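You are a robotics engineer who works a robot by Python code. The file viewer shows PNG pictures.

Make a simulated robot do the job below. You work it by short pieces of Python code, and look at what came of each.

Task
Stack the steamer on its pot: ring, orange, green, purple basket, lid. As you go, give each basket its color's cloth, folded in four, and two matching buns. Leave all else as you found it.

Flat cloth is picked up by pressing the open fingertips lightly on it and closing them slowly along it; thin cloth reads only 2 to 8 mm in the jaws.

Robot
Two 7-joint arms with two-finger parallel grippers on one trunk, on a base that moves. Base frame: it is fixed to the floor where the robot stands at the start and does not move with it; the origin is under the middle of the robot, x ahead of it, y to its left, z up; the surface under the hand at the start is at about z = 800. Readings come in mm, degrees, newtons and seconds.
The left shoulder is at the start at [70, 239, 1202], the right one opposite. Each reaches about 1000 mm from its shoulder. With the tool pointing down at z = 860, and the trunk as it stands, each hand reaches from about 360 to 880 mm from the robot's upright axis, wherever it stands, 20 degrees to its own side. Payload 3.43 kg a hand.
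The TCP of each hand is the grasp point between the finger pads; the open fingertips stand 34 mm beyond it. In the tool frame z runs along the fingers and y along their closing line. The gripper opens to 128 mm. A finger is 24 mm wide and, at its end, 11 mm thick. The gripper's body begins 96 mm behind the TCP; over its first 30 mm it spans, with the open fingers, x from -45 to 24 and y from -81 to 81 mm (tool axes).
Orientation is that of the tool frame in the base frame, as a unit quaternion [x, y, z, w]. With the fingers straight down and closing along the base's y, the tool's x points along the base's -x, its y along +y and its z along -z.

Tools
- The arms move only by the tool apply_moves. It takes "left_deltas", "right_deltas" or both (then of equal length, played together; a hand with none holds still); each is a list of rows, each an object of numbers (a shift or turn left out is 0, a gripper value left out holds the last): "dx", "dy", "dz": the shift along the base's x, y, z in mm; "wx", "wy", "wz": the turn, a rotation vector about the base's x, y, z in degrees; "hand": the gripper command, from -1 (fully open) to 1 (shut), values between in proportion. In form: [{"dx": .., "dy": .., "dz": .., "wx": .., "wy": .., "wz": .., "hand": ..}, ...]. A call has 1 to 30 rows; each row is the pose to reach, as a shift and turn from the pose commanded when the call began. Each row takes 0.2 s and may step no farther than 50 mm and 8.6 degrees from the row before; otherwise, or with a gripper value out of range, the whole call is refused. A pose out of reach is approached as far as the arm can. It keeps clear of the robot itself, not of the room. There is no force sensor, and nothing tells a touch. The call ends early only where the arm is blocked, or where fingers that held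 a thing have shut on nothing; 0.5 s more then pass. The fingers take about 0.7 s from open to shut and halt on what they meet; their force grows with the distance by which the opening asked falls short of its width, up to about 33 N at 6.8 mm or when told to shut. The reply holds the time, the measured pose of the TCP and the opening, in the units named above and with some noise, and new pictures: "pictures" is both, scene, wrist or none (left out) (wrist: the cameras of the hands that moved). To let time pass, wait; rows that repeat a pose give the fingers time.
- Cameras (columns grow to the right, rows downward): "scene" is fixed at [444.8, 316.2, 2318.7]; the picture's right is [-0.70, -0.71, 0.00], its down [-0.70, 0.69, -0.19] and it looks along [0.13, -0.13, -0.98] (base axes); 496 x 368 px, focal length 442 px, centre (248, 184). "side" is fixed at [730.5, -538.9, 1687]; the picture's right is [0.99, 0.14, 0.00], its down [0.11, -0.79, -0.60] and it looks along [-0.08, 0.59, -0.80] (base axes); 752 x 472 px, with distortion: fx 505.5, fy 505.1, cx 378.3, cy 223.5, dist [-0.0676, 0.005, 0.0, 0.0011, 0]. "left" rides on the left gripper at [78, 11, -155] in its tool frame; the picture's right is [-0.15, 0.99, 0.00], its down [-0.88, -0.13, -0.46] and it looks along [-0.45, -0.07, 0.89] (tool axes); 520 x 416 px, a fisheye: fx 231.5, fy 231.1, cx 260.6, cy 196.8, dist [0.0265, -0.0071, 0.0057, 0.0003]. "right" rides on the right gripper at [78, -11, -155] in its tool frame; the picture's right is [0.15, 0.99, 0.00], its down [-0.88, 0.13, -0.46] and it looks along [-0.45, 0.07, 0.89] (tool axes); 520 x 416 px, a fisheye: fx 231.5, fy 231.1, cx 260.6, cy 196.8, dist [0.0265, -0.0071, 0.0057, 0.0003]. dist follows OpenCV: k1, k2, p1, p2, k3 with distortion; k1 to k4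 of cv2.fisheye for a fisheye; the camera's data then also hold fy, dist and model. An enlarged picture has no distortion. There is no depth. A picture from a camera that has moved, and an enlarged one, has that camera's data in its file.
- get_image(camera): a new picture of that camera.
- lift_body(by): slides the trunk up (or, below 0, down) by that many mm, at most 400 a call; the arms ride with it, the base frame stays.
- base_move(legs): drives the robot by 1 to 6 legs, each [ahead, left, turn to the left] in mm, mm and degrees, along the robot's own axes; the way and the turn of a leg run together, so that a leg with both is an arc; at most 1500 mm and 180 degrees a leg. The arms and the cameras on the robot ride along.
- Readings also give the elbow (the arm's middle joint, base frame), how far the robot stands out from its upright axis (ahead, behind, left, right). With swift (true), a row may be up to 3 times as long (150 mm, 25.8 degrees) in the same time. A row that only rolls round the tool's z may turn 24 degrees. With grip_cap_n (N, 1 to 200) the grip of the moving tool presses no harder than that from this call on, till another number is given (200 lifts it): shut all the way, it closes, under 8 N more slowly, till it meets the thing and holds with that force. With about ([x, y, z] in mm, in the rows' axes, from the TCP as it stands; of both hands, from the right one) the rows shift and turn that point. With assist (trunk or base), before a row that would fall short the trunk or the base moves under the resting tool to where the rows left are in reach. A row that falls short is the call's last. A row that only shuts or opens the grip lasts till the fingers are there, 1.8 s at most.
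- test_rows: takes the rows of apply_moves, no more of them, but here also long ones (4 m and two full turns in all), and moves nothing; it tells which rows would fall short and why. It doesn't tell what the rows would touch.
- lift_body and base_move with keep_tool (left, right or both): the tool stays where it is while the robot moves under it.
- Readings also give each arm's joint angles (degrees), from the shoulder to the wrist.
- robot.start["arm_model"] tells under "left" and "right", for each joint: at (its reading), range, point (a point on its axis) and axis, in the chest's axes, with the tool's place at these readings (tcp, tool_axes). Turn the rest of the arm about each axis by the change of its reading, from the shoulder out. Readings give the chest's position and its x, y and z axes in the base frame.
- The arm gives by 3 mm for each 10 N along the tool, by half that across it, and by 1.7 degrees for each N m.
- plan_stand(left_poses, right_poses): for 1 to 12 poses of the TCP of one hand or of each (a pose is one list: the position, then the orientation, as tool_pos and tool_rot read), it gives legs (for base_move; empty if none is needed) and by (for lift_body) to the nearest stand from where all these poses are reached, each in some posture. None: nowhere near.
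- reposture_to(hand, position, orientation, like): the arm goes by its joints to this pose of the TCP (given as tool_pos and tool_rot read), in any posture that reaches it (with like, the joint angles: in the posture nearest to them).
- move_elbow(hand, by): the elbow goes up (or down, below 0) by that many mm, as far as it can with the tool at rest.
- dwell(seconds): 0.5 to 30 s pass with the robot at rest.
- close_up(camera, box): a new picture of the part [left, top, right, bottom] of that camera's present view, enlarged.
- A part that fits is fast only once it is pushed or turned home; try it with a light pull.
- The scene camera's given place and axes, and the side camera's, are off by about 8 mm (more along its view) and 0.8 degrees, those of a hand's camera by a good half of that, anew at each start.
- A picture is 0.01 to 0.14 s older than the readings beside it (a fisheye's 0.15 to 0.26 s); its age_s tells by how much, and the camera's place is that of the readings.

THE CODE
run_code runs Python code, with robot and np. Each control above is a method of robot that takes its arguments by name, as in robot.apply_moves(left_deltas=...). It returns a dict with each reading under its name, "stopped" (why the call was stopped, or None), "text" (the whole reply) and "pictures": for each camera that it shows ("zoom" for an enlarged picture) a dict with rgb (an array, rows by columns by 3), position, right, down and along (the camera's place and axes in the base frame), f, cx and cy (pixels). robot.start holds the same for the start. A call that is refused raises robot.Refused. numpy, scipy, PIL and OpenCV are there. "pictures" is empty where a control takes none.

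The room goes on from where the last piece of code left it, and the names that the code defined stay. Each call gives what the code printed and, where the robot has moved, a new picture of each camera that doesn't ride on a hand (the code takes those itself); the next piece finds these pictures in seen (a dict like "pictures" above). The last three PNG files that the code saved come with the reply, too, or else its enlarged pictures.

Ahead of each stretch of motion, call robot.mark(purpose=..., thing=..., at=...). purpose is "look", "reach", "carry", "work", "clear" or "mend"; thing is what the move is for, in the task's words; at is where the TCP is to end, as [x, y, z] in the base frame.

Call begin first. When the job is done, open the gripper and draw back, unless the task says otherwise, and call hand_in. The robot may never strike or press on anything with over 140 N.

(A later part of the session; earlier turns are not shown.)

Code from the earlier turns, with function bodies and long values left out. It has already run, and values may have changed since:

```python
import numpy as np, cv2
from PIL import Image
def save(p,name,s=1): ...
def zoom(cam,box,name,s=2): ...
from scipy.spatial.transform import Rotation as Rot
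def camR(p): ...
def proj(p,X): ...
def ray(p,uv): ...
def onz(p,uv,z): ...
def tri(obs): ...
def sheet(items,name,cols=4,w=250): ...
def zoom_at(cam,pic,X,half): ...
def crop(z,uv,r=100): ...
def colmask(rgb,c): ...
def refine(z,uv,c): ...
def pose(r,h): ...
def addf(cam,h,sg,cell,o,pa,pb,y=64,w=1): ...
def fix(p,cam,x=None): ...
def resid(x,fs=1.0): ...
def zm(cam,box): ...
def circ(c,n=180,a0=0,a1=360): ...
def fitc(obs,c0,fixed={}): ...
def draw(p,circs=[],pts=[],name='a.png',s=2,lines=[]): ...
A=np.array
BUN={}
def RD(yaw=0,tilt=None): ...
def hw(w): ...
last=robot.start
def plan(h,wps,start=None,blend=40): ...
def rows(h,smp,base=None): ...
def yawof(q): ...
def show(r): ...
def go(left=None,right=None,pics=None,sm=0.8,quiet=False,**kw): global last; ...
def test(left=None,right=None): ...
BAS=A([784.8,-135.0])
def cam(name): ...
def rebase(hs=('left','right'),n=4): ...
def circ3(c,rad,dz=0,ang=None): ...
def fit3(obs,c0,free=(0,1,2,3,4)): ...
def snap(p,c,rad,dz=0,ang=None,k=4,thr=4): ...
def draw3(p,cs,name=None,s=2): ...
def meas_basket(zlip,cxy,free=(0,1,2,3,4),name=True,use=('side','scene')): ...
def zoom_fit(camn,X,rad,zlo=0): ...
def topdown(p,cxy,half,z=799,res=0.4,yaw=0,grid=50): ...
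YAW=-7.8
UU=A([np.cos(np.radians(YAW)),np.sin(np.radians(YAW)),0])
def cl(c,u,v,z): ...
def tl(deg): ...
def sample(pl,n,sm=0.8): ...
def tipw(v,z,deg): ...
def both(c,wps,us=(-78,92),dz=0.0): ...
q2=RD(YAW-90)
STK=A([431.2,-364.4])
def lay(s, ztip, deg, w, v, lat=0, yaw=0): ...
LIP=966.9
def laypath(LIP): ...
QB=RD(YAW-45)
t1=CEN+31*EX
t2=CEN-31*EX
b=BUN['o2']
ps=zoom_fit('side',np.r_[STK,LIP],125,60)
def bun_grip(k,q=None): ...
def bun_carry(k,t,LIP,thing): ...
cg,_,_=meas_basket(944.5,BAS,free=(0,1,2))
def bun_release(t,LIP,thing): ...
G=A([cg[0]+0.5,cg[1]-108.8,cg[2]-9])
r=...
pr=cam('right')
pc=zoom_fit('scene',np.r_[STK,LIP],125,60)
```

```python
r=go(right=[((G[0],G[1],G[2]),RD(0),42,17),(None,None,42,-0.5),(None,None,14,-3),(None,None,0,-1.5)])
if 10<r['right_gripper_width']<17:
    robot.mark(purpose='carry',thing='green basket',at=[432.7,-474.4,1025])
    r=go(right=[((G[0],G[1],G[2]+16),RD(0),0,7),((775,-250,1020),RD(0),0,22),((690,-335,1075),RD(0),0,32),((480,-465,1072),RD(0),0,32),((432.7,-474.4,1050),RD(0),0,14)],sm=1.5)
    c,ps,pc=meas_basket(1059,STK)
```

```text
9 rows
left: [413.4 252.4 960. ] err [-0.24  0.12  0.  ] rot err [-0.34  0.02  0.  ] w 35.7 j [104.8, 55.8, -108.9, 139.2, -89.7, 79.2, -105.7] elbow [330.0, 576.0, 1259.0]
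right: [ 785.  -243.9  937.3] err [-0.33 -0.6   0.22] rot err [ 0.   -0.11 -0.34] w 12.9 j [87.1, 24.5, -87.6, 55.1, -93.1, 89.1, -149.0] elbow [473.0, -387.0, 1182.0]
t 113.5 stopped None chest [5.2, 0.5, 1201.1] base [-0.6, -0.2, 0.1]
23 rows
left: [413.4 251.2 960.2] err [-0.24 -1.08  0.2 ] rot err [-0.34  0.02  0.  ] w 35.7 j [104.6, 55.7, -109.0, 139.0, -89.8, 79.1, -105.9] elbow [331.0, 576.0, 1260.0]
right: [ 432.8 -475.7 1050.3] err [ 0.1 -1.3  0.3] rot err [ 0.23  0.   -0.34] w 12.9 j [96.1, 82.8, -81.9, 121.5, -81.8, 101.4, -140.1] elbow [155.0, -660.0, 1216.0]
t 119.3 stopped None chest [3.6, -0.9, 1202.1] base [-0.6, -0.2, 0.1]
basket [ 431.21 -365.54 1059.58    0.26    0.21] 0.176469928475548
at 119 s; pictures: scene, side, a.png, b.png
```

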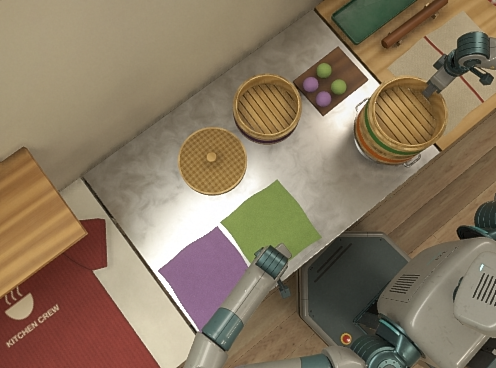

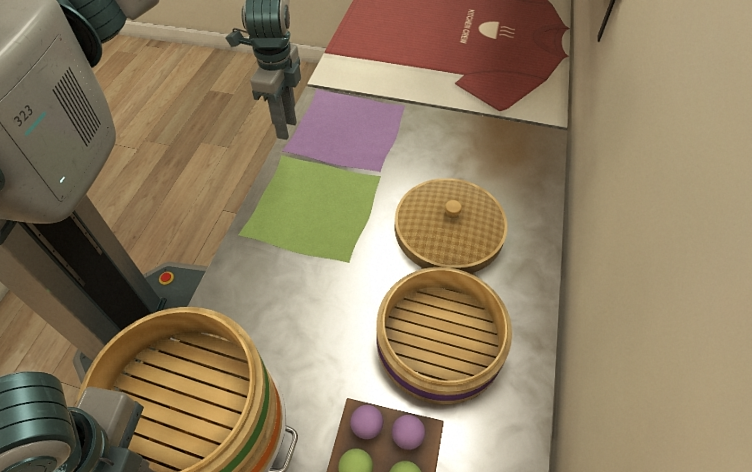

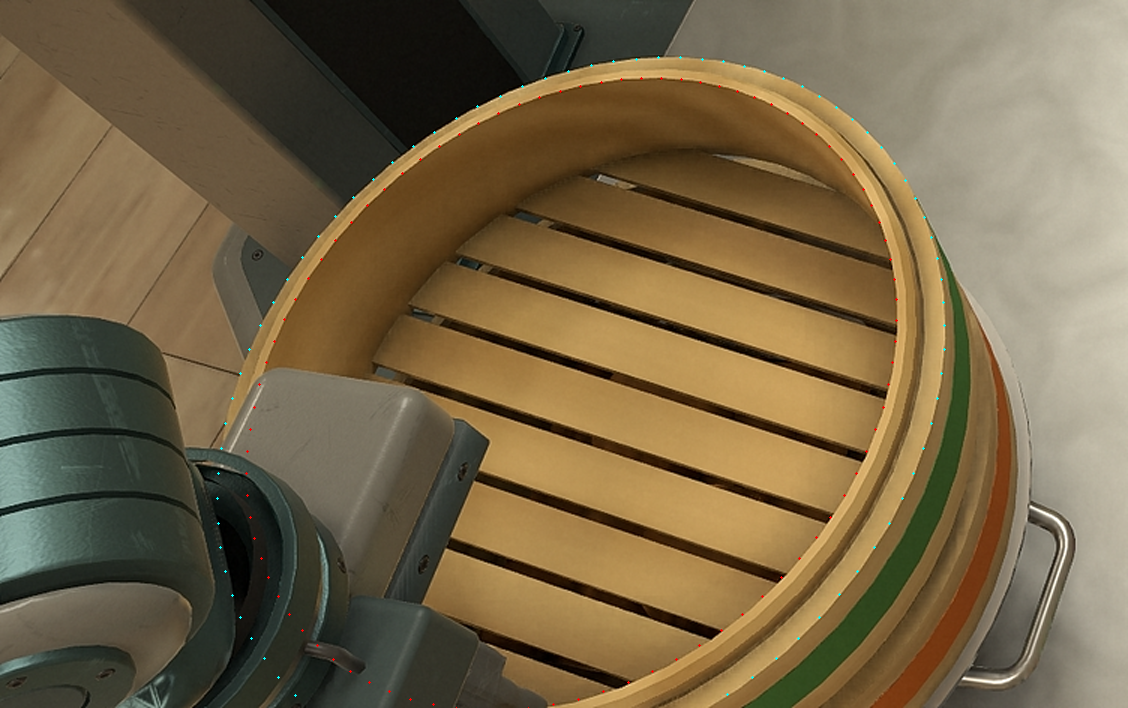

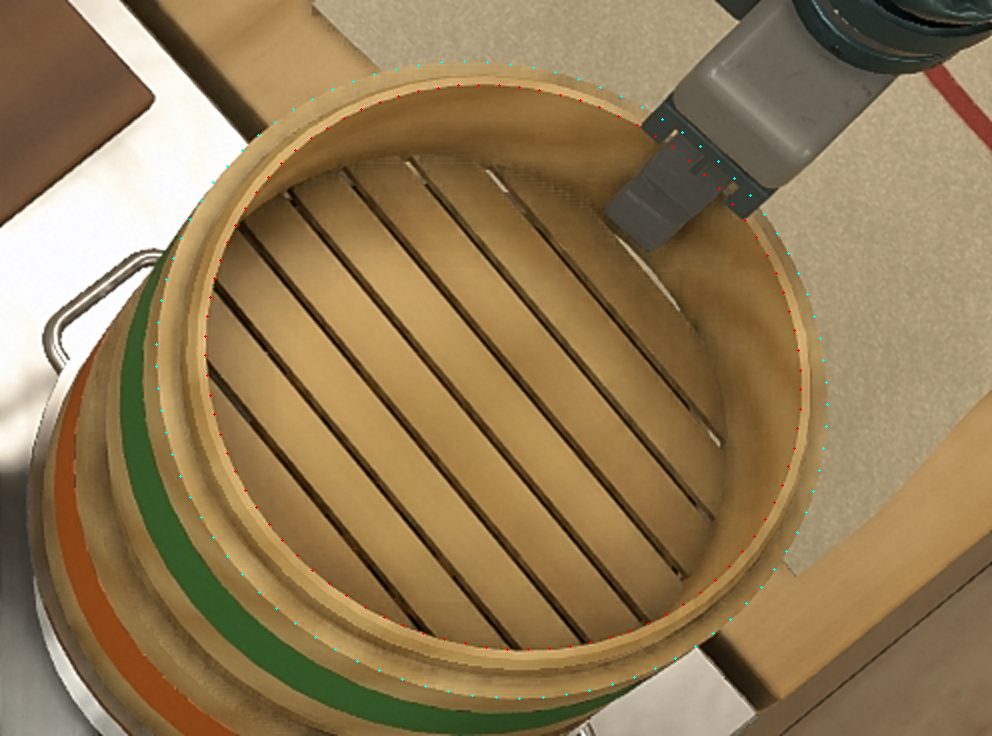

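```python
r=go(right=[((432.7,-473.5,1041),RD(0),0,7),((432.7,-473.5,1023.5),RD(0),0,4.5)])
c,ps,pc=meas_basket(last['right_tool_pos'][2]+9.3,STK)
def T(c,u,v,z,deg):
    a,b,q=tipw(v,z,deg); return (cl(c,u,a,b),q)
seq=[(-2,900,0),(-2,800,0),(-110,928,0),(-45,860,22),(12,811,36),(37,830,34)]
test(left=[T('g',-78,*s) for s in seq],right=[T('g',92,*s) for s in seq])
```

```text
6 rows
left: [413.2 251.4 960.4] err [-0.44 -0.88  0.4 ] rot err [-0.34  0.02  0.  ] w 35.7 j [104.6, 55.7, -109.0, 139.0, -89.8, 79.0, -105.9] elbow [331.0, 576.0, 1260.0]
right: [ 432.8 -474.2 1026. ] err [ 0.1 -0.7  2.5] rot err [ 0.11 -0.23 -0.34] w 12.9 j [93.3, 83.3, -83.0, 122.5, -84.3, 98.1, -140.0] elbow [152.0, -661.0, 1211.0]
t 120.8 stopped None chest [3.3, -0.7, 1202.2] base [-0.6, -0.2, 0.1]
basket [ 431.26 -363.98 1035.01    0.11    0.03] 0.17610299974883503
right hand would fall short: row 5, 6 (row 5: joint 2 at its end (1 is at the shoulder); short by 35.0 mm and 6.0 degrees; no clear posture reaches the last pose from here; it does with the base 71.0 mm ahead and 71.0 to the left; it does with the tool turned by [30.0, -4.0, 0.0] degrees about the base axes; with assist the robot looks for a place from which the rows are in reach)
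at 121 s; pictures: scene, side, a.png, b.png
```

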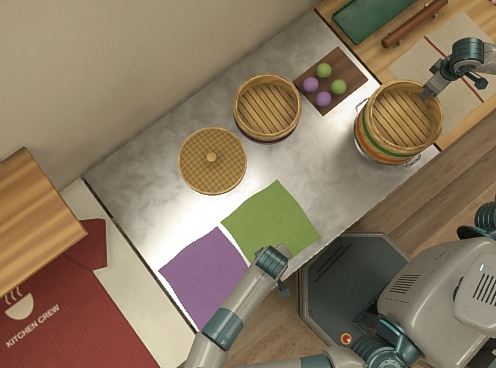

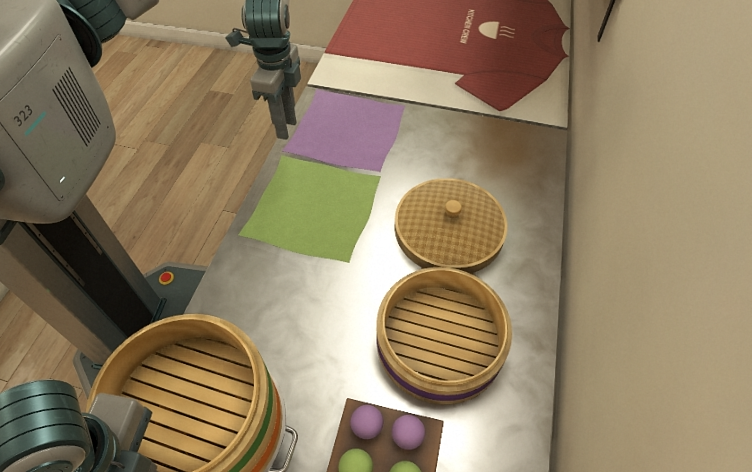

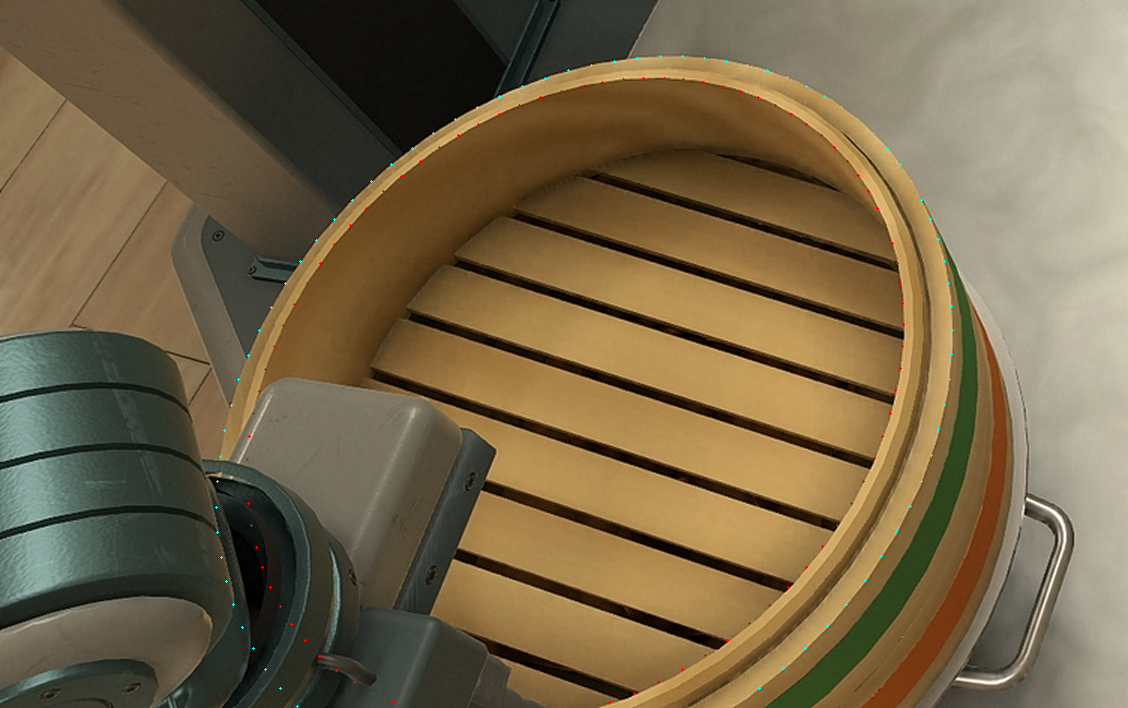

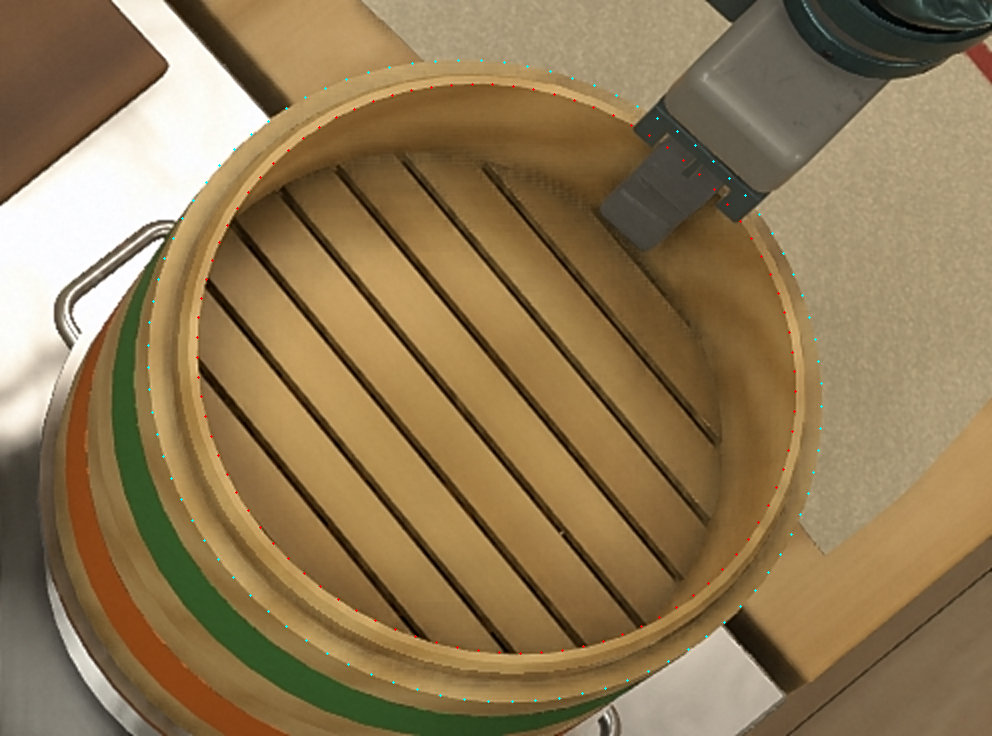

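```python
seq=[(-2,900,0),(-2,800,0),(-2,860,0),(-80,930,0),(-175,928,0),(-110,860,20),(-53,811,32),(-28,830,30)]
test(left=[T('g',-78,*s) for s in seq],right=[T('g',92,*s) for s in seq])
```

```text
every row is in reach
at 121 s; pictures: scene, side
```

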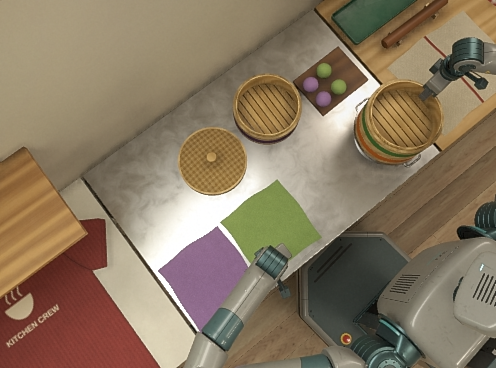

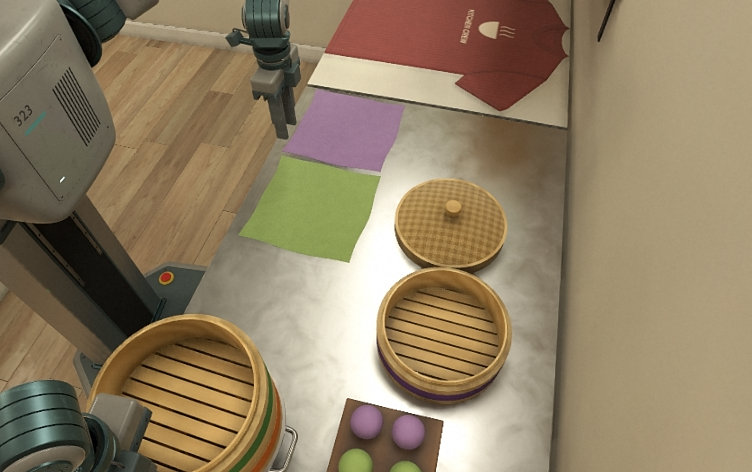

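```python
LIP=1035.0
robot.mark(purpose='clear',thing='green basket',at=[433,-473,1097])
r=go(right=[((432.7,-473.8,1025.7),RD(0),36,-2.5),(None,None,36,-0.7),((433,-473,1097),RD(0),36,24)],quiet=True)
robot.mark(purpose='reach',thing='green cloth',at=list(cl('g',92,-2,834)))
r=go(right=[((490,-300,1105),RD(-4),36,44),((535,-150,1085),RD(YAW),36,44),(cl('g',92,-25,940),RD(YAW),36,42),(cl('g',92,-2,880),RD(YAW),36,32),(cl('g',92,-2,845),RD(YAW),36,20),(cl('g',92,-2,833.6),RD(YAW),36,5)],
     left=[(cl('g',-78,10,900),RD(YAW),36,8),(cl('g',-78,-2,845),RD(YAW),36,12),(cl('g',-78,-2,833.1),RD(YAW),36,5)],sm=1.2)
robot.mark(purpose='work',thing='green cloth',at=list(cl('g',92,-2,834)))
if not r['stopped']:
    r=go(left=[(None,None,0,-7),(None,None,0,-1)],right=[(None,None,0,-7),(None,None,0,-1)])
save(cam('left'),'b.png',1.5);save(cam('right'),'c.png',1.5)
```

```text
23 rows
left: [401.4 161.6 834.8] err [0.25 0.47 1.7 ] rot err [-0.24 -0.1   0.  ] w 35.7 j [88.5, 38.2, -114.6, 135.4, -109.8, 73.2, -87.3] elbow [425.0, 481.0, 1180.0]
right: [569.3 139.5 835.7] err [-0.28  1.44  2.1 ] rot err [ 0.22 -0.13 -0.11] w 35.7 j [81.2, -2.7, -98.2, 78.9, -97.6, 80.5, -89.3] elbow [491.0, -187.0, 1133.0]
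t 128.1 stopped None chest [4.5, 1.4, 1202.3] base [-0.6, -0.2, 0.1]
9 rows
left: [401.2 161.5 834.8] err [0.05 0.37 1.7 ] rot err [-0.12 -0.11  0.  ] w 1.8 j [88.5, 38.1, -114.5, 135.4, -109.8, 73.3, -87.2] elbow [425.0, 480.0, 1180.0]
right: [569.2 139.9 835.6] err [-0.38  1.84  2.  ] rot err [ 0.1  -0.24  0.  ] w 1.8 j [81.2, -2.8, -98.3, 78.7, -97.6, 80.5, -89.3] elbow [491.0, -186.0, 1133.0]
t 130.4 stopped None chest [4.2, 1.3, 1202.1] base [-0.6, -0.2, 0.1]
at 130 s; pictures: scene, side, b.png, c.png
```

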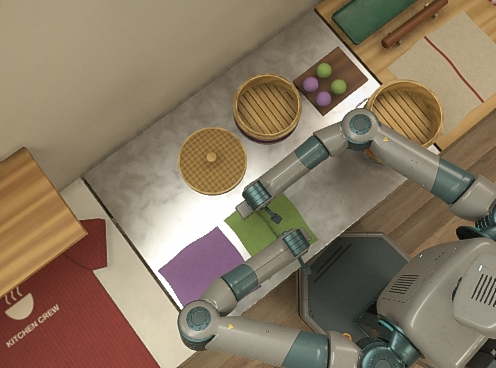

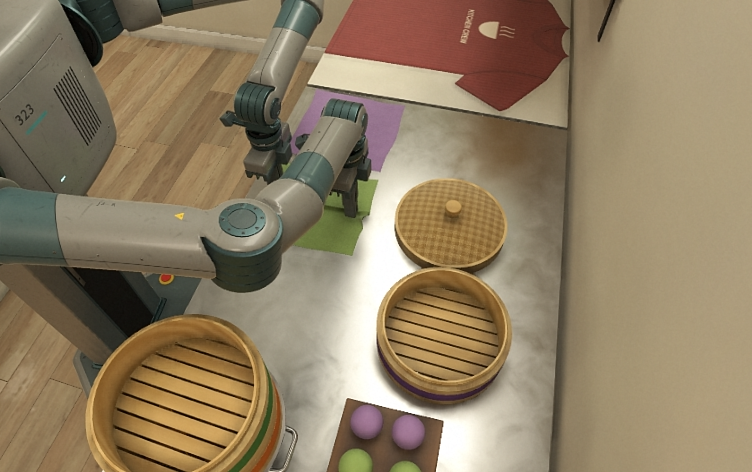

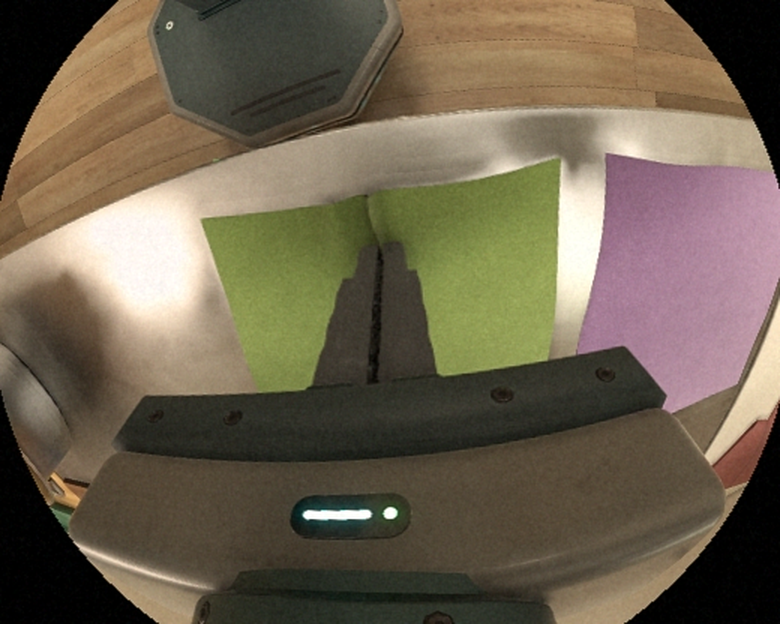

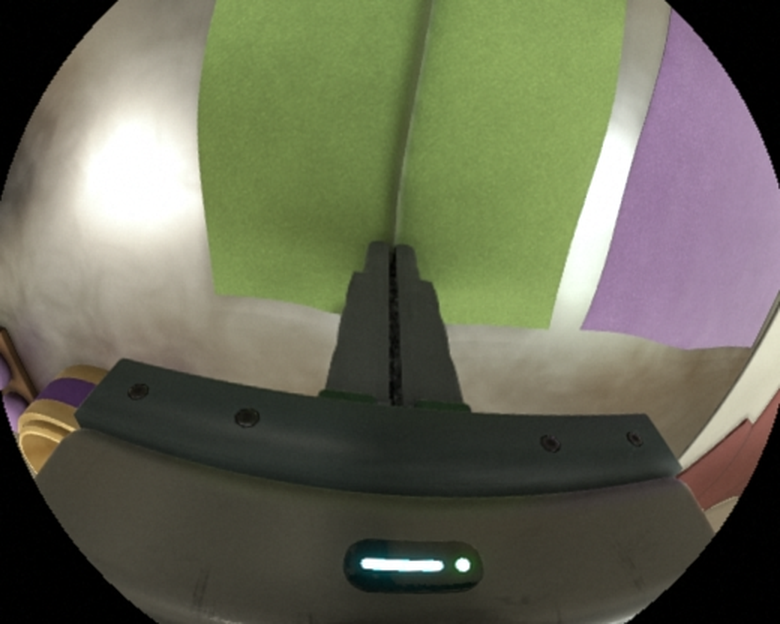

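```python
robot.mark(purpose='work',thing='green cloth',at=list(cl('g',92,-35,840)))
r=go(**both('g',[(-2,860,None,0,12),(-6,930,None,0,18),(-25,968,None,0,18),(-140,972,None,0,24),(-175,964,None,0,14)]),sm=1.5)
save(cam('left'),'b.png',1.5);save(cam('right'),'c.png',1.5)
```

```text
18 rows
left: [377.5  -9.9 964.2] err [-0.17  0.37  0.2 ] rot err [-0.12 -0.11  0.  ] w 1.8 j [101.5, 12.2, -101.1, 130.1, -87.2, 76.3, -71.3] elbow [488.0, 298.0, 1280.0]
right: [545.6 -32.9 964.4] err [-0.5   0.44  0.4 ] rot err [ 0.1  -0.24  0.  ] w 1.8 j [91.2, 21.5, -91.3, 107.0, -89.7, 88.7, -86.7] elbow [480.0, -366.0, 1210.0]
t 135.3 stopped None chest [5.2, -0.3, 1201.5] base [-0.6, -0.2, 0.1]
at 136 s; pictures: scene, side, b.png, c.png
```

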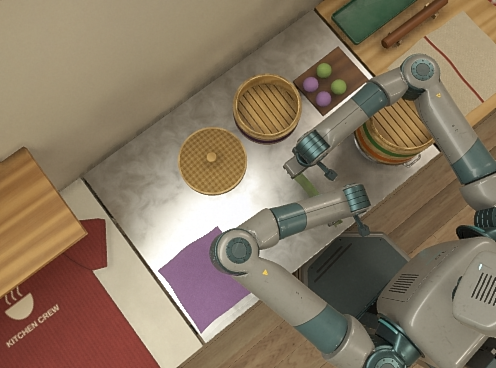

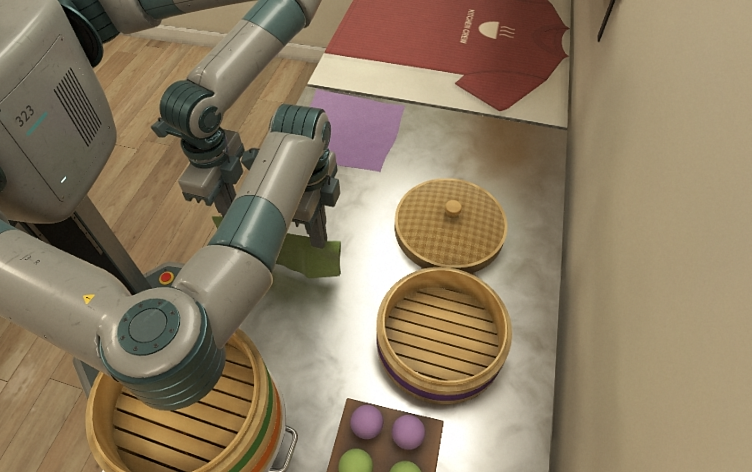

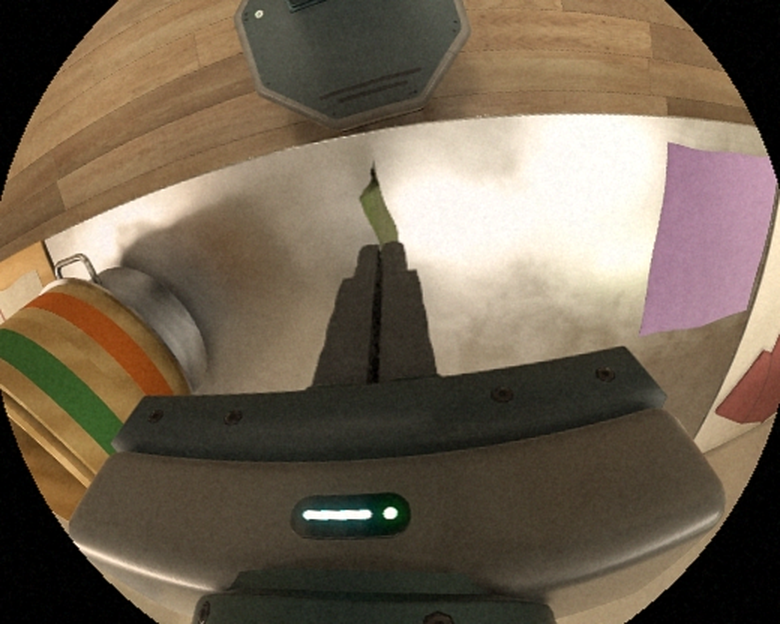

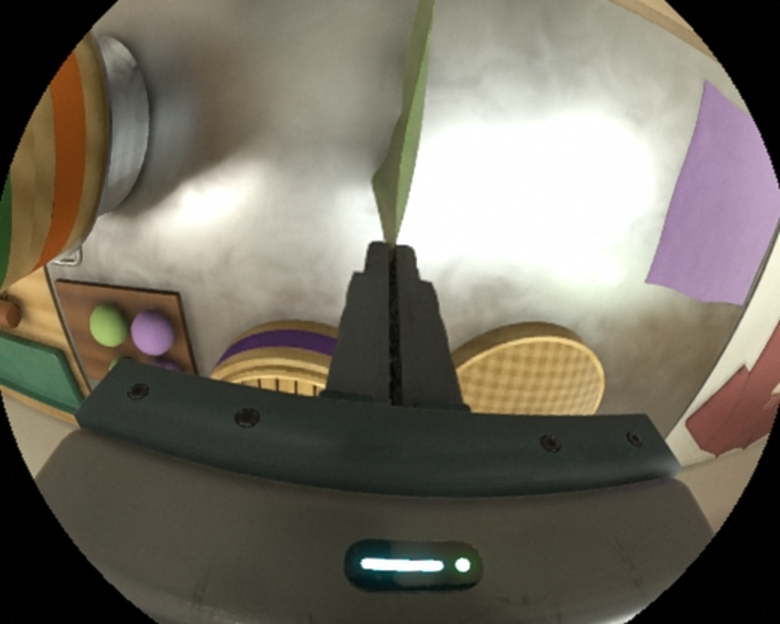

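```python
wp=[(*tipw(-158,908,6),0,13),(*tipw(-108,860,20),0,15),(*tipw(-68,824,29),0,13),(*tipw(-53,811,32),0,7)]
r=go(**both('g',wp),sm=1.2)
save(cam('right'),'c.png',1.5); save(zm('scene',[235,140,355,260]),'a.png',1.5)
QP=RD(YAW+90)
def PL(X,yaw,deg=0,axis=None):
    q=RD(yaw) if deg==0 else RD(yaw,axis*deg); return (A(X,float)-q.apply([0,0,34]),q)
print('A: line along v')
test(left=[PL(cl('g',0,300,950),30),PL(cl('p',4,85,900),YAW+90),PL(cl('p',4,85,900),YAW+90),PL(cl('p',4,85,801),YAW+90),PL(cl('p',4,85,930),YAW+90)],
     right=[PL(cl('g',0,0,950),30),PL(cl('g',0,100,950),YAW+90),PL(cl('p',4,-85,900),YAW+90),PL(cl('p',4,-85,801),YAW+90),PL(cl('p',4,-85,930),YAW+90)])
print('B: line along u, right near')
test(left=[PL(cl('g',0,300,950),YAW),PL(cl('p',92,0,900),YAW),PL(cl('p',92,0,900),YAW),PL(cl('p',92,0,801),YAW),PL(cl('p',92,0,930),YAW)],
     right=[PL(cl('g',92,0,950),YAW),PL(cl('g',0,100,950),YAW),PL(cl('p',-78,0,900),YAW),PL(cl('p',-78,0,801),YAW),PL(cl('p',-78,0,930),YAW)])
```

```text
17 rows
left: [397.  128.6 839.4] err [ 0.33  0.14 -0.43] rot err [-0.25 -0.01 -0.19] w 1.8 j [79.8, 53.7, -108.9, 132.6, -102.6, 44.0, -110.8] elbow [342.0, 566.0, 1143.0]
right: [565.2 104.1 839.5] err [ 0.1  -1.28 -0.33] rot err [ 0.1  -0.06 -0.3 ] w 1.8 j [82.4, -18.0, -108.0, 56.1, -91.4, 104.5, -96.8] elbow [463.0, -77.0, 1140.0]
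t 140.8 stopped None chest [4.9, 2.5, 1202.6] base [-0.6, -0.2, 0.1]
A: line along v
right hand would fall short: row 3, 4, 5 (row 3: joint 7 at its end (1 is at the shoulder); short by 55.0 mm and 0.0 degrees; no clear posture reaches the last pose from here; it does with the base -71.0 mm ahead and 71.0 to the left; it does with the tool turned by [12.0, 9.0, 0.0] degrees about the base axes; with assist the robot looks for a place from which the rows are in reach)
B: line along u, right near
right hand would fall short: row 3, 4, 5 (row 3: joint 2 at its end (1 is at the shoulder); short by 135.0 mm and 0.0 degrees; no clear posture reaches the last pose from here; it does with the base 0.0 mm ahead and 200.0 to the left and the trunk moved by -150.0; with assist the robot looks for a place from which the rows are in reach)
at 141 s; pictures: scene, side, c.png, a.png
```

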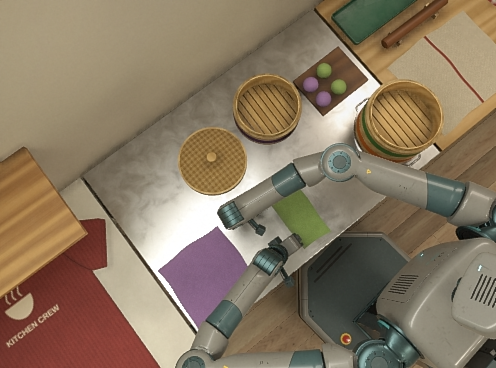

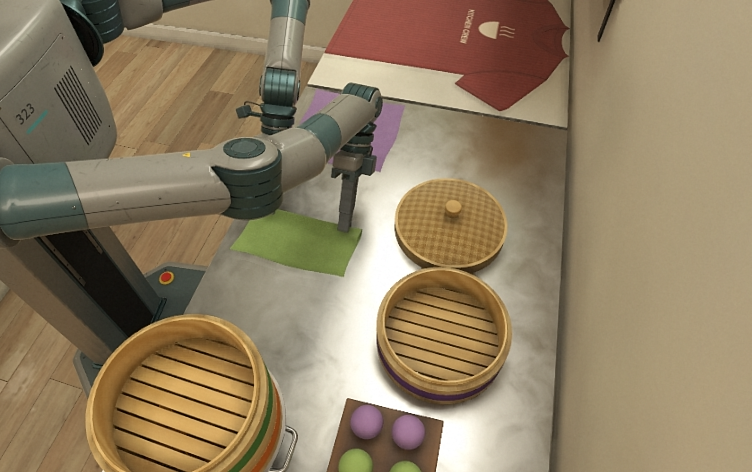

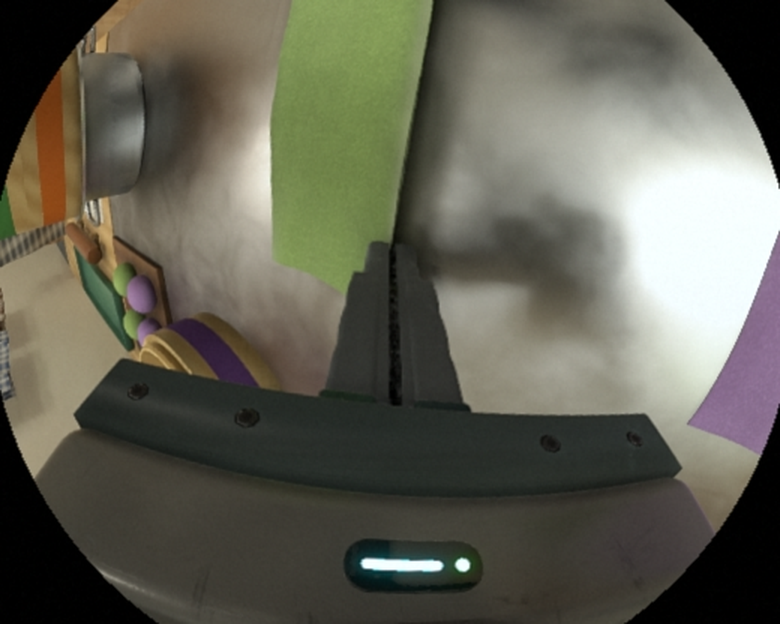

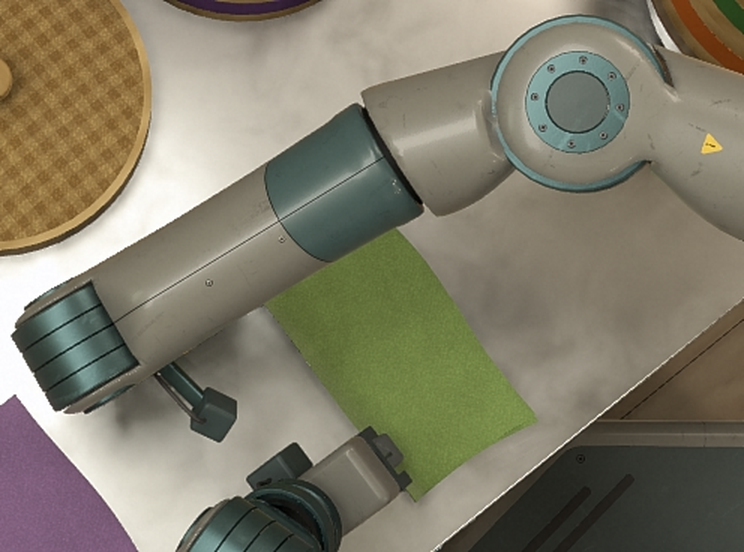

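```python
robot.mark(purpose='clear',thing='green cloth',at=list(cl('g',4,-104,890)))
wp=[(*tipw(-52,812,32),13,-1.5),(None,None,None,13,-1.0),(*tipw(-30,830,30),13,10)]
r=go(**both('g',wp),quiet=True)
r=go(left=[(cl('g',-72,50,915),RD(YAW,-UU*12),36,25),(cl('g',-70,110,950),RD(YAW),36,25)],right=[(cl('g',80,-30,905),RD(-35,-UU*15),36,25),(cl('g',4,-104,890),RD(YAW-90),44,25)],sm=1.5)
ps=zm('side',[200,190,400,320]); save(ps,'a.png',1.5)
pr=cam('right')
Image.fromarray(np.hstack([topdown(pp,cl('g',0,-100,0)[:2],160,z=803,yaw=YAW,res=0.5) for pp in(pr,zm('scene',[240,150,355,265]))])).save('c.png')
```

```text
15 rows
left: [424.6 271.1 949.5] err [ 0.32  0.09 -0.5 ] rot err [-0.34  0.02 -0.11] w 35.7 j [103.9, 58.0, -110.1, 137.0, -91.1, 78.8, -110.2] elbow [318.0, 587.0, 1252.0]
right: [468.4  48.  890.7] err [-0.15 -0.95  0.7 ] rot err [-0.25 -0.06 -0.07] w 44.4 j [84.8, 10.8, -96.0, 111.1, -97.6, 85.5, 18.8] elbow [495.0, -288.0, 1160.0]
t 146.6 stopped None chest [4.7, 1.7, 1202.2] base [-0.6, -0.2, 0.1]
at 147 s; pictures: scene, side, a.png, c.png
```

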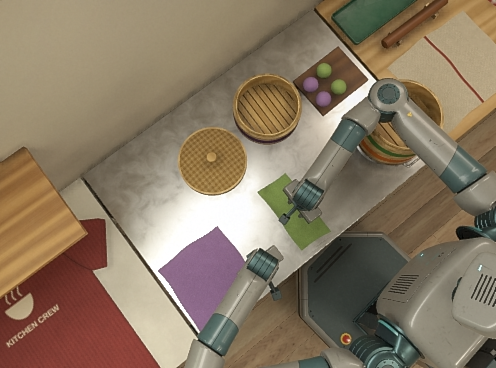

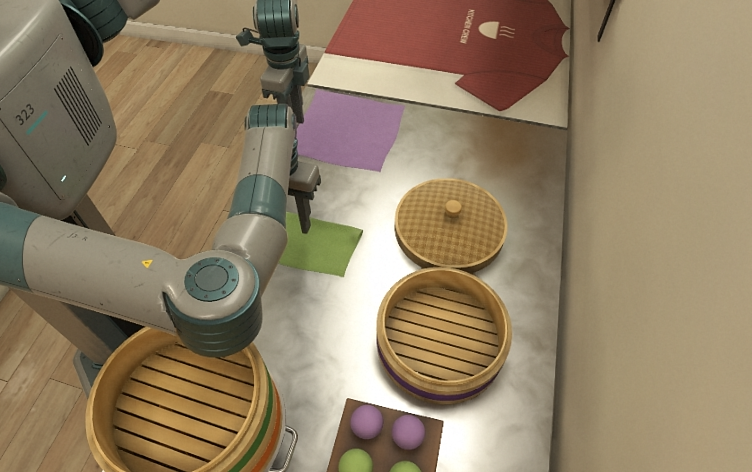

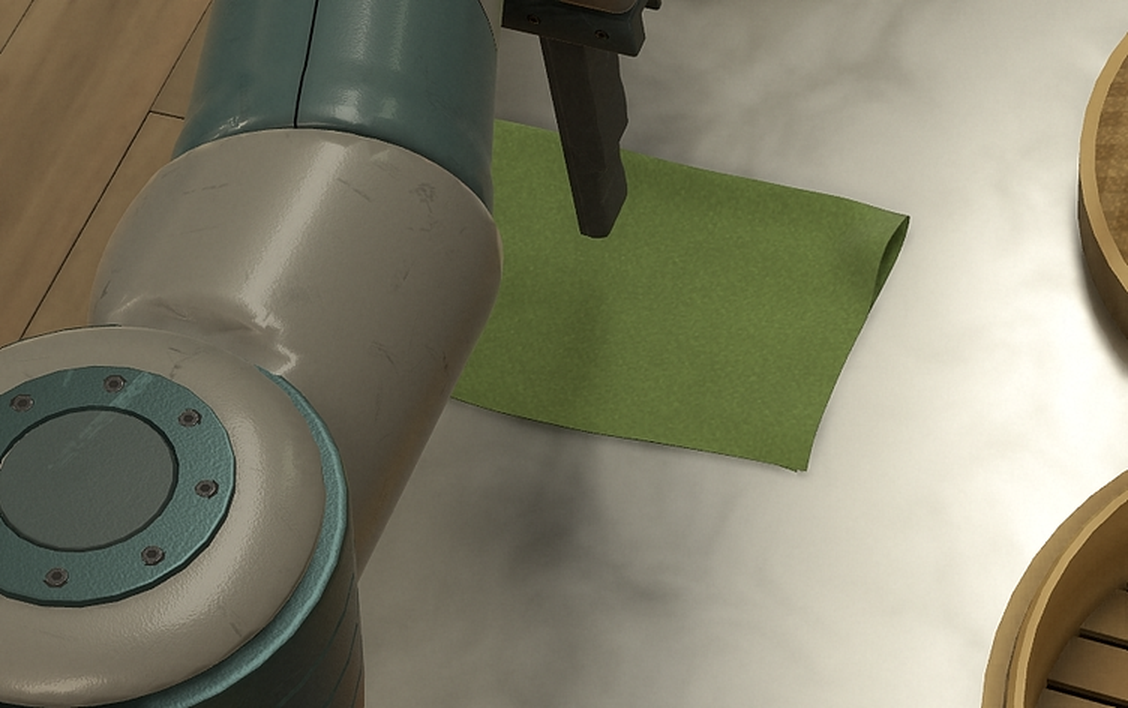

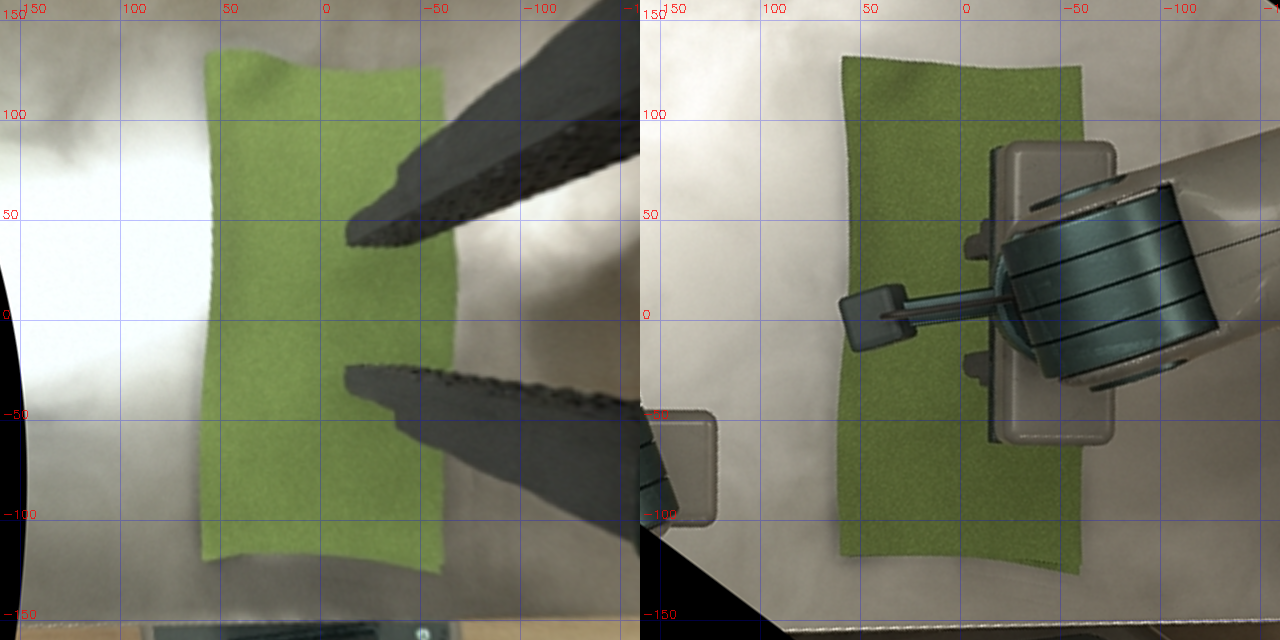

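```python
AM=robot.start['arm_model']
def fk(h,j,r=None):
    r=r or last; m=AM[h]; pts=A(m['point'],float); ax=A(m['axis'],float); tcp=A(m['tcp'],float); ta=A(m['tool_axes'],float)
    for i in range(7):
        Rm=Rot.from_rotvec(ax[i]/np.linalg.norm(ax[i])*np.radians(j[i]-m['at'][i])); o=pts[i].copy()
        pts[i+1:]=o+Rm.apply(pts[i+1:]-o) if i<6 else pts[i+1:]; ax[i+1:]=Rm.apply(ax[i+1:]) if i<6 else ax[i+1:]; tcp=o+Rm.apply(tcp-o); ta=Rm.apply(ta)
    C=A(r['chest axes'],float); o=A(r['chest position'],float)
    return o+pts@C, ax@C, o+tcp@C, ta@C
pts,ax,tcp,ta=fk('right',last['right_joint angles']); print(pts,ax[3],tcp)
sc=zm('scene',[355,65,425,125]); sd=zm('side',[140,240,300,370]); 
def ring3(c,a,rad,n=40):
    a=a/np.linalg.norm(a); e1=np.cross(a,[1,0,0]); e1/=np.linalg.norm(e1); e2=np.cross(a,e1); t=np.linspace(0,2*np.pi,n)[:,None]; return c+rad*(np.cos(t)*e1+np.sin(t)*e2)
ls=[ring3(pts[3]+ax[3]*60,ax[3],55),ring3(pts[3]-ax[3]*60,ax[3],55)]
draw(sd,lines=ls,name='a.png',s=1.5); draw(sc,lines=ls,name='b.png',s=1.5)
```

```text
[[  70.3  -162.1  1202.67]
 [  70.32 -238.2  1202.78]
 [ 196.09 -262.37 1191.36]
 [ 495.18 -286.7  1160.6 ]
 [ 506.8  -175.5  1147.71]
 [ 463.81   48.6  1128.98]
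 [ 464.07   48.47 1073.98]] [0.11 0.1  0.99] [465.05  48.02 892.98]
at 147 s; pictures: a.png, b.png
```

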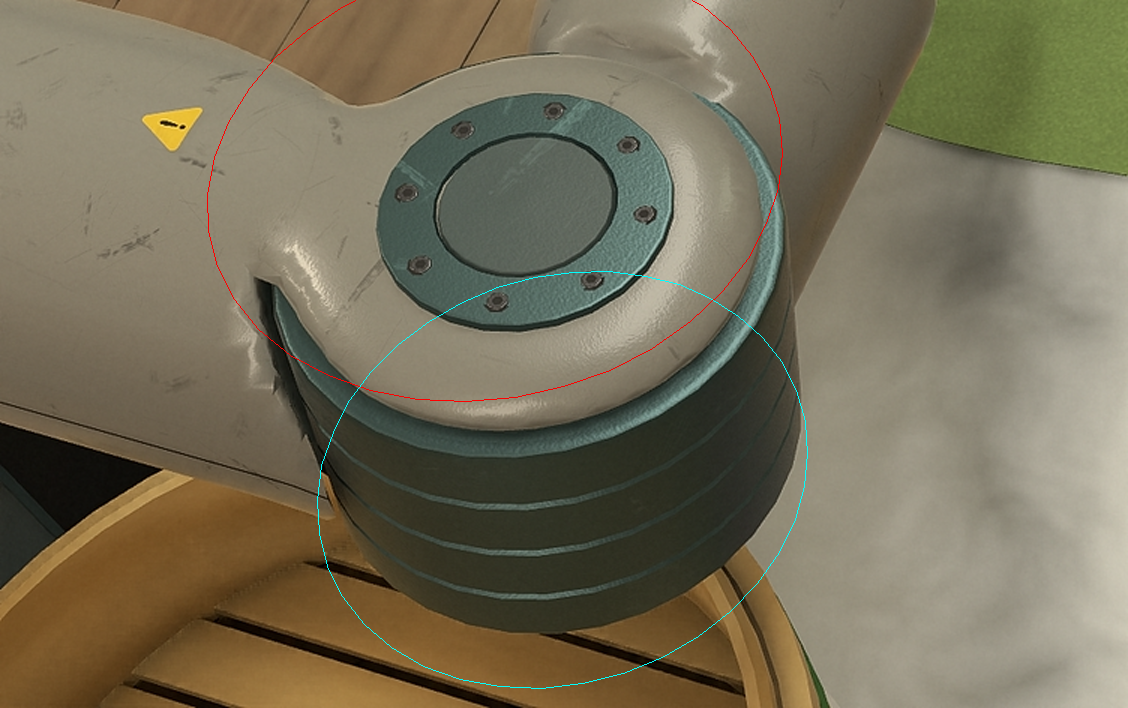

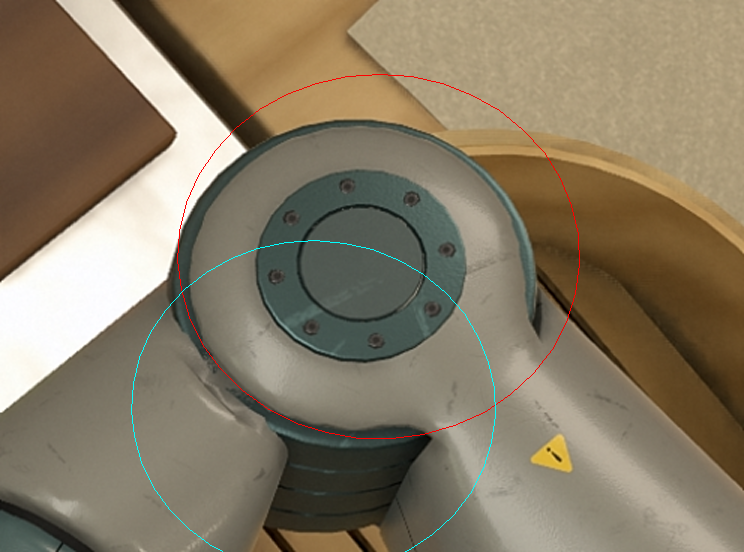

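```python
def clear_stack(h,j,top,r=None):
    pts,ax,tcp,ta=fk(h,j,r); best=1e9
    for a,b,rad in((1,3,58),(3,4,58),(4,5,50)):
        for t in np.linspace(0,1,25):
            X=pts[a]*(1-t)+pts[b]*t; d=np.hypot(max(np.linalg.norm(X[:2]-STK)-119,0),max(X[2]-top,0))-rad; best=min(best,d)
    return best
robot.mark(purpose='work',thing='green cloth',at=list(cl('g',4,-104,836)))
r=go(right=[(cl('g',4,-104,846),q2,44,18),(cl('g',4,-104,834),q2,44,5),(None,None,44,-1),(None,None,0,-8),(None,None,0,-1)])
print('clear',clear_stack('right',last['right_joint angles'],LIP))
save(zm('right',[130,70,390,278]),'b.png',2)
save(zm('scene',[250,165,345,255]),'a.png',1.5)
```

```text
16 rows
left: [424.4 271.  949.7] err [ 0.12 -0.01 -0.3 ] rot err [-0.34  0.02 -0.22] w 35.7 j [103.8, 58.0, -110.1, 136.9, -91.1, 78.8, -110.2] elbow [318.0, 586.0, 1252.0]
right: [468.3  48.4 836.1] err [-0.25 -0.55  2.1 ] rot err [-0.11 -0.4  -0.48] w 3.0 j [80.2, 10.5, -99.5, 108.9, -103.4, 82.8, 18.4] elbow [490.0, -286.0, 1125.0]
t 156.0 stopped None chest [4.1, 1.7, 1202.3] base [-0.6, -0.2, 0.1]
clear 25.928593288531815
at 156 s; pictures: scene, side, b.png, a.png
```

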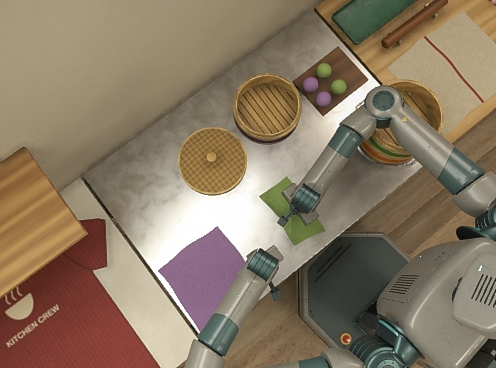

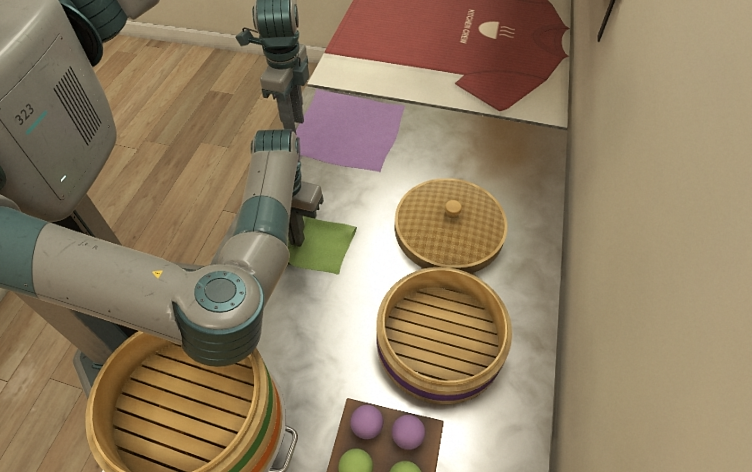

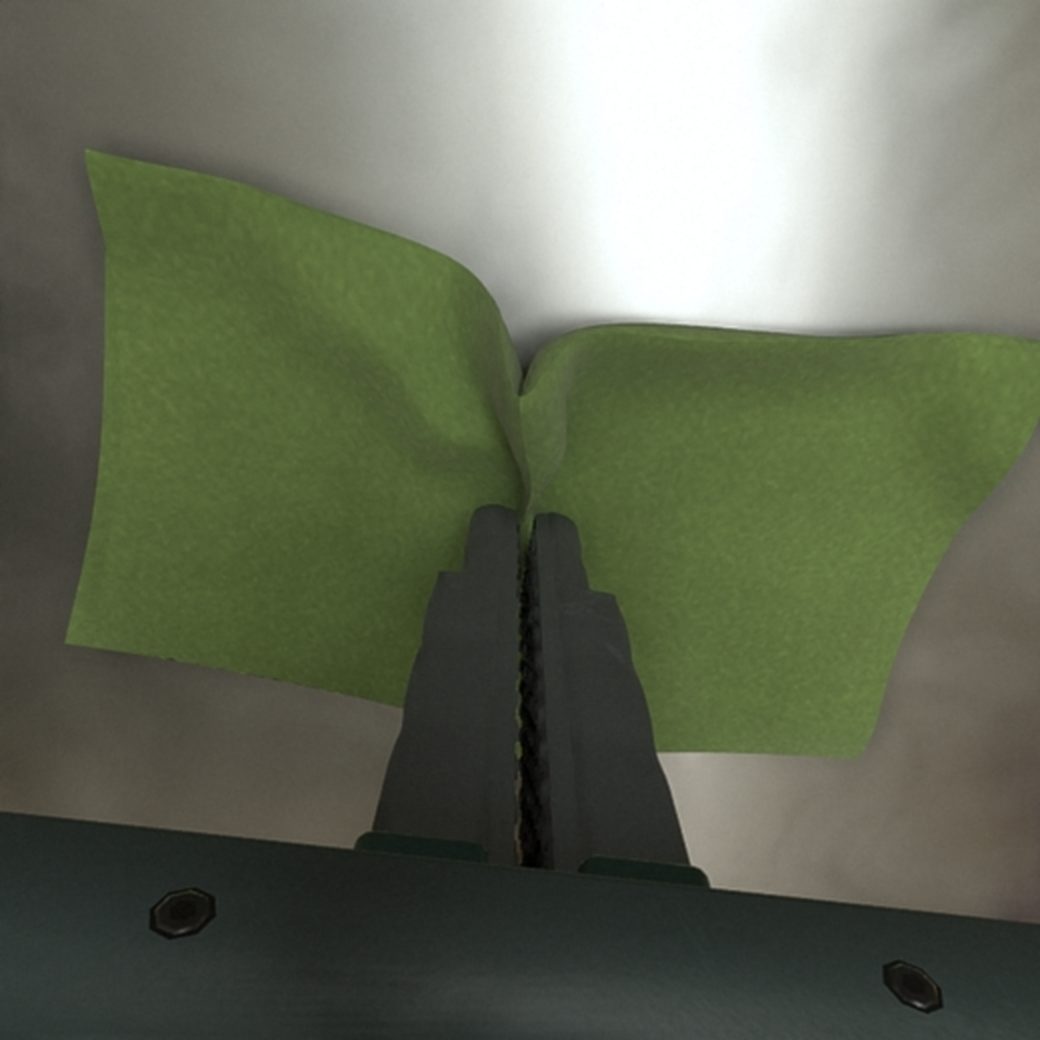

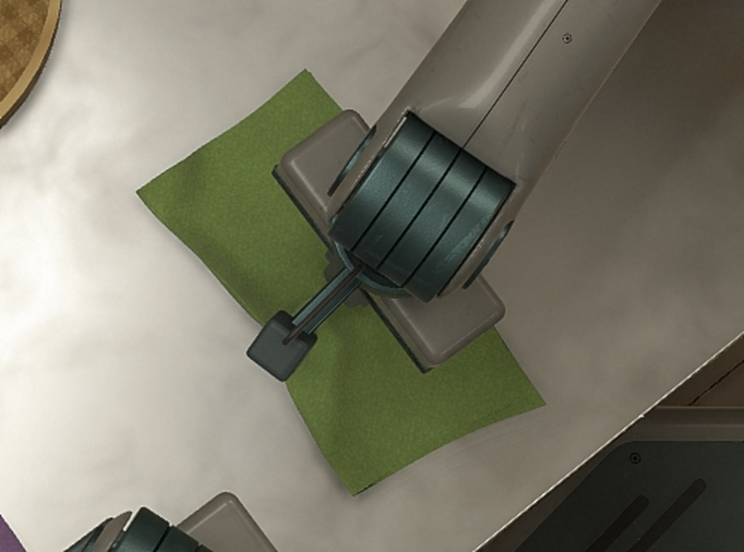

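```python
def laypath(LIP,lat=4,yaw=0):
    FL=LIP-62
    return [lay(*a,lat=lat,yaw=yaw) for a in[(-130,LIP+72,0,0,20),(-70,LIP+47,6,0,17),(-20,LIP+22,12,0,15),(24,LIP,18,0,12),(42,FL+32,22,0,9),(48,FL+13,24,0,6)]]
wp=[(cl('g',4,-104,860),q2,0,10),(cl('g',4,-104,960),q2,0,17),((462,10,1060),RD(-62),0,24),((442,-130,1135),RD(-10),0,24)]
test(right=[(w[0],w[1]) for w in wp+laypath(LIP)])
robot.mark(purpose='carry',thing='green cloth',at=list(laypath(LIP)[-1][0]))
r=go(right=wp,sm=1.3)
p=A(last['right_tool_pos'])
save(zm('right',[130,70,390,278]),'b.png',1.5)
save(zoom_fit('side',p-[0,0,30],110,130),'a.png',1.5); save(zoom_fit('scene',p-[0,0,30],110,130),'c.png',1.5)
```

```text
every row is in reach
22 rows
left: [424.3 271.4 949.6] err [ 0.02  0.39 -0.4 ] rot err [-0.34  0.02 -0.11] w 35.7 j [103.9, 58.2, -110.0, 136.9, -91.1, 78.9, -110.4] elbow [317.0, 587.0, 1252.0]
right: [ 442.6 -131.2 1135.6] err [ 0.6 -1.2  0.6] rot err [-0.11  0.01 -0.44] w 2.7 j [105.4, 35.6, -78.0, 124.9, -67.7, 99.5, -77.1] elbow [422.0, -463.0, 1306.0]
t 161.0 stopped None chest [4.5, 0.8, 1201.7] base [-0.6, -0.2, 0.1]
at 162 s; pictures: scene, side, b.png, a.png, c.png
```

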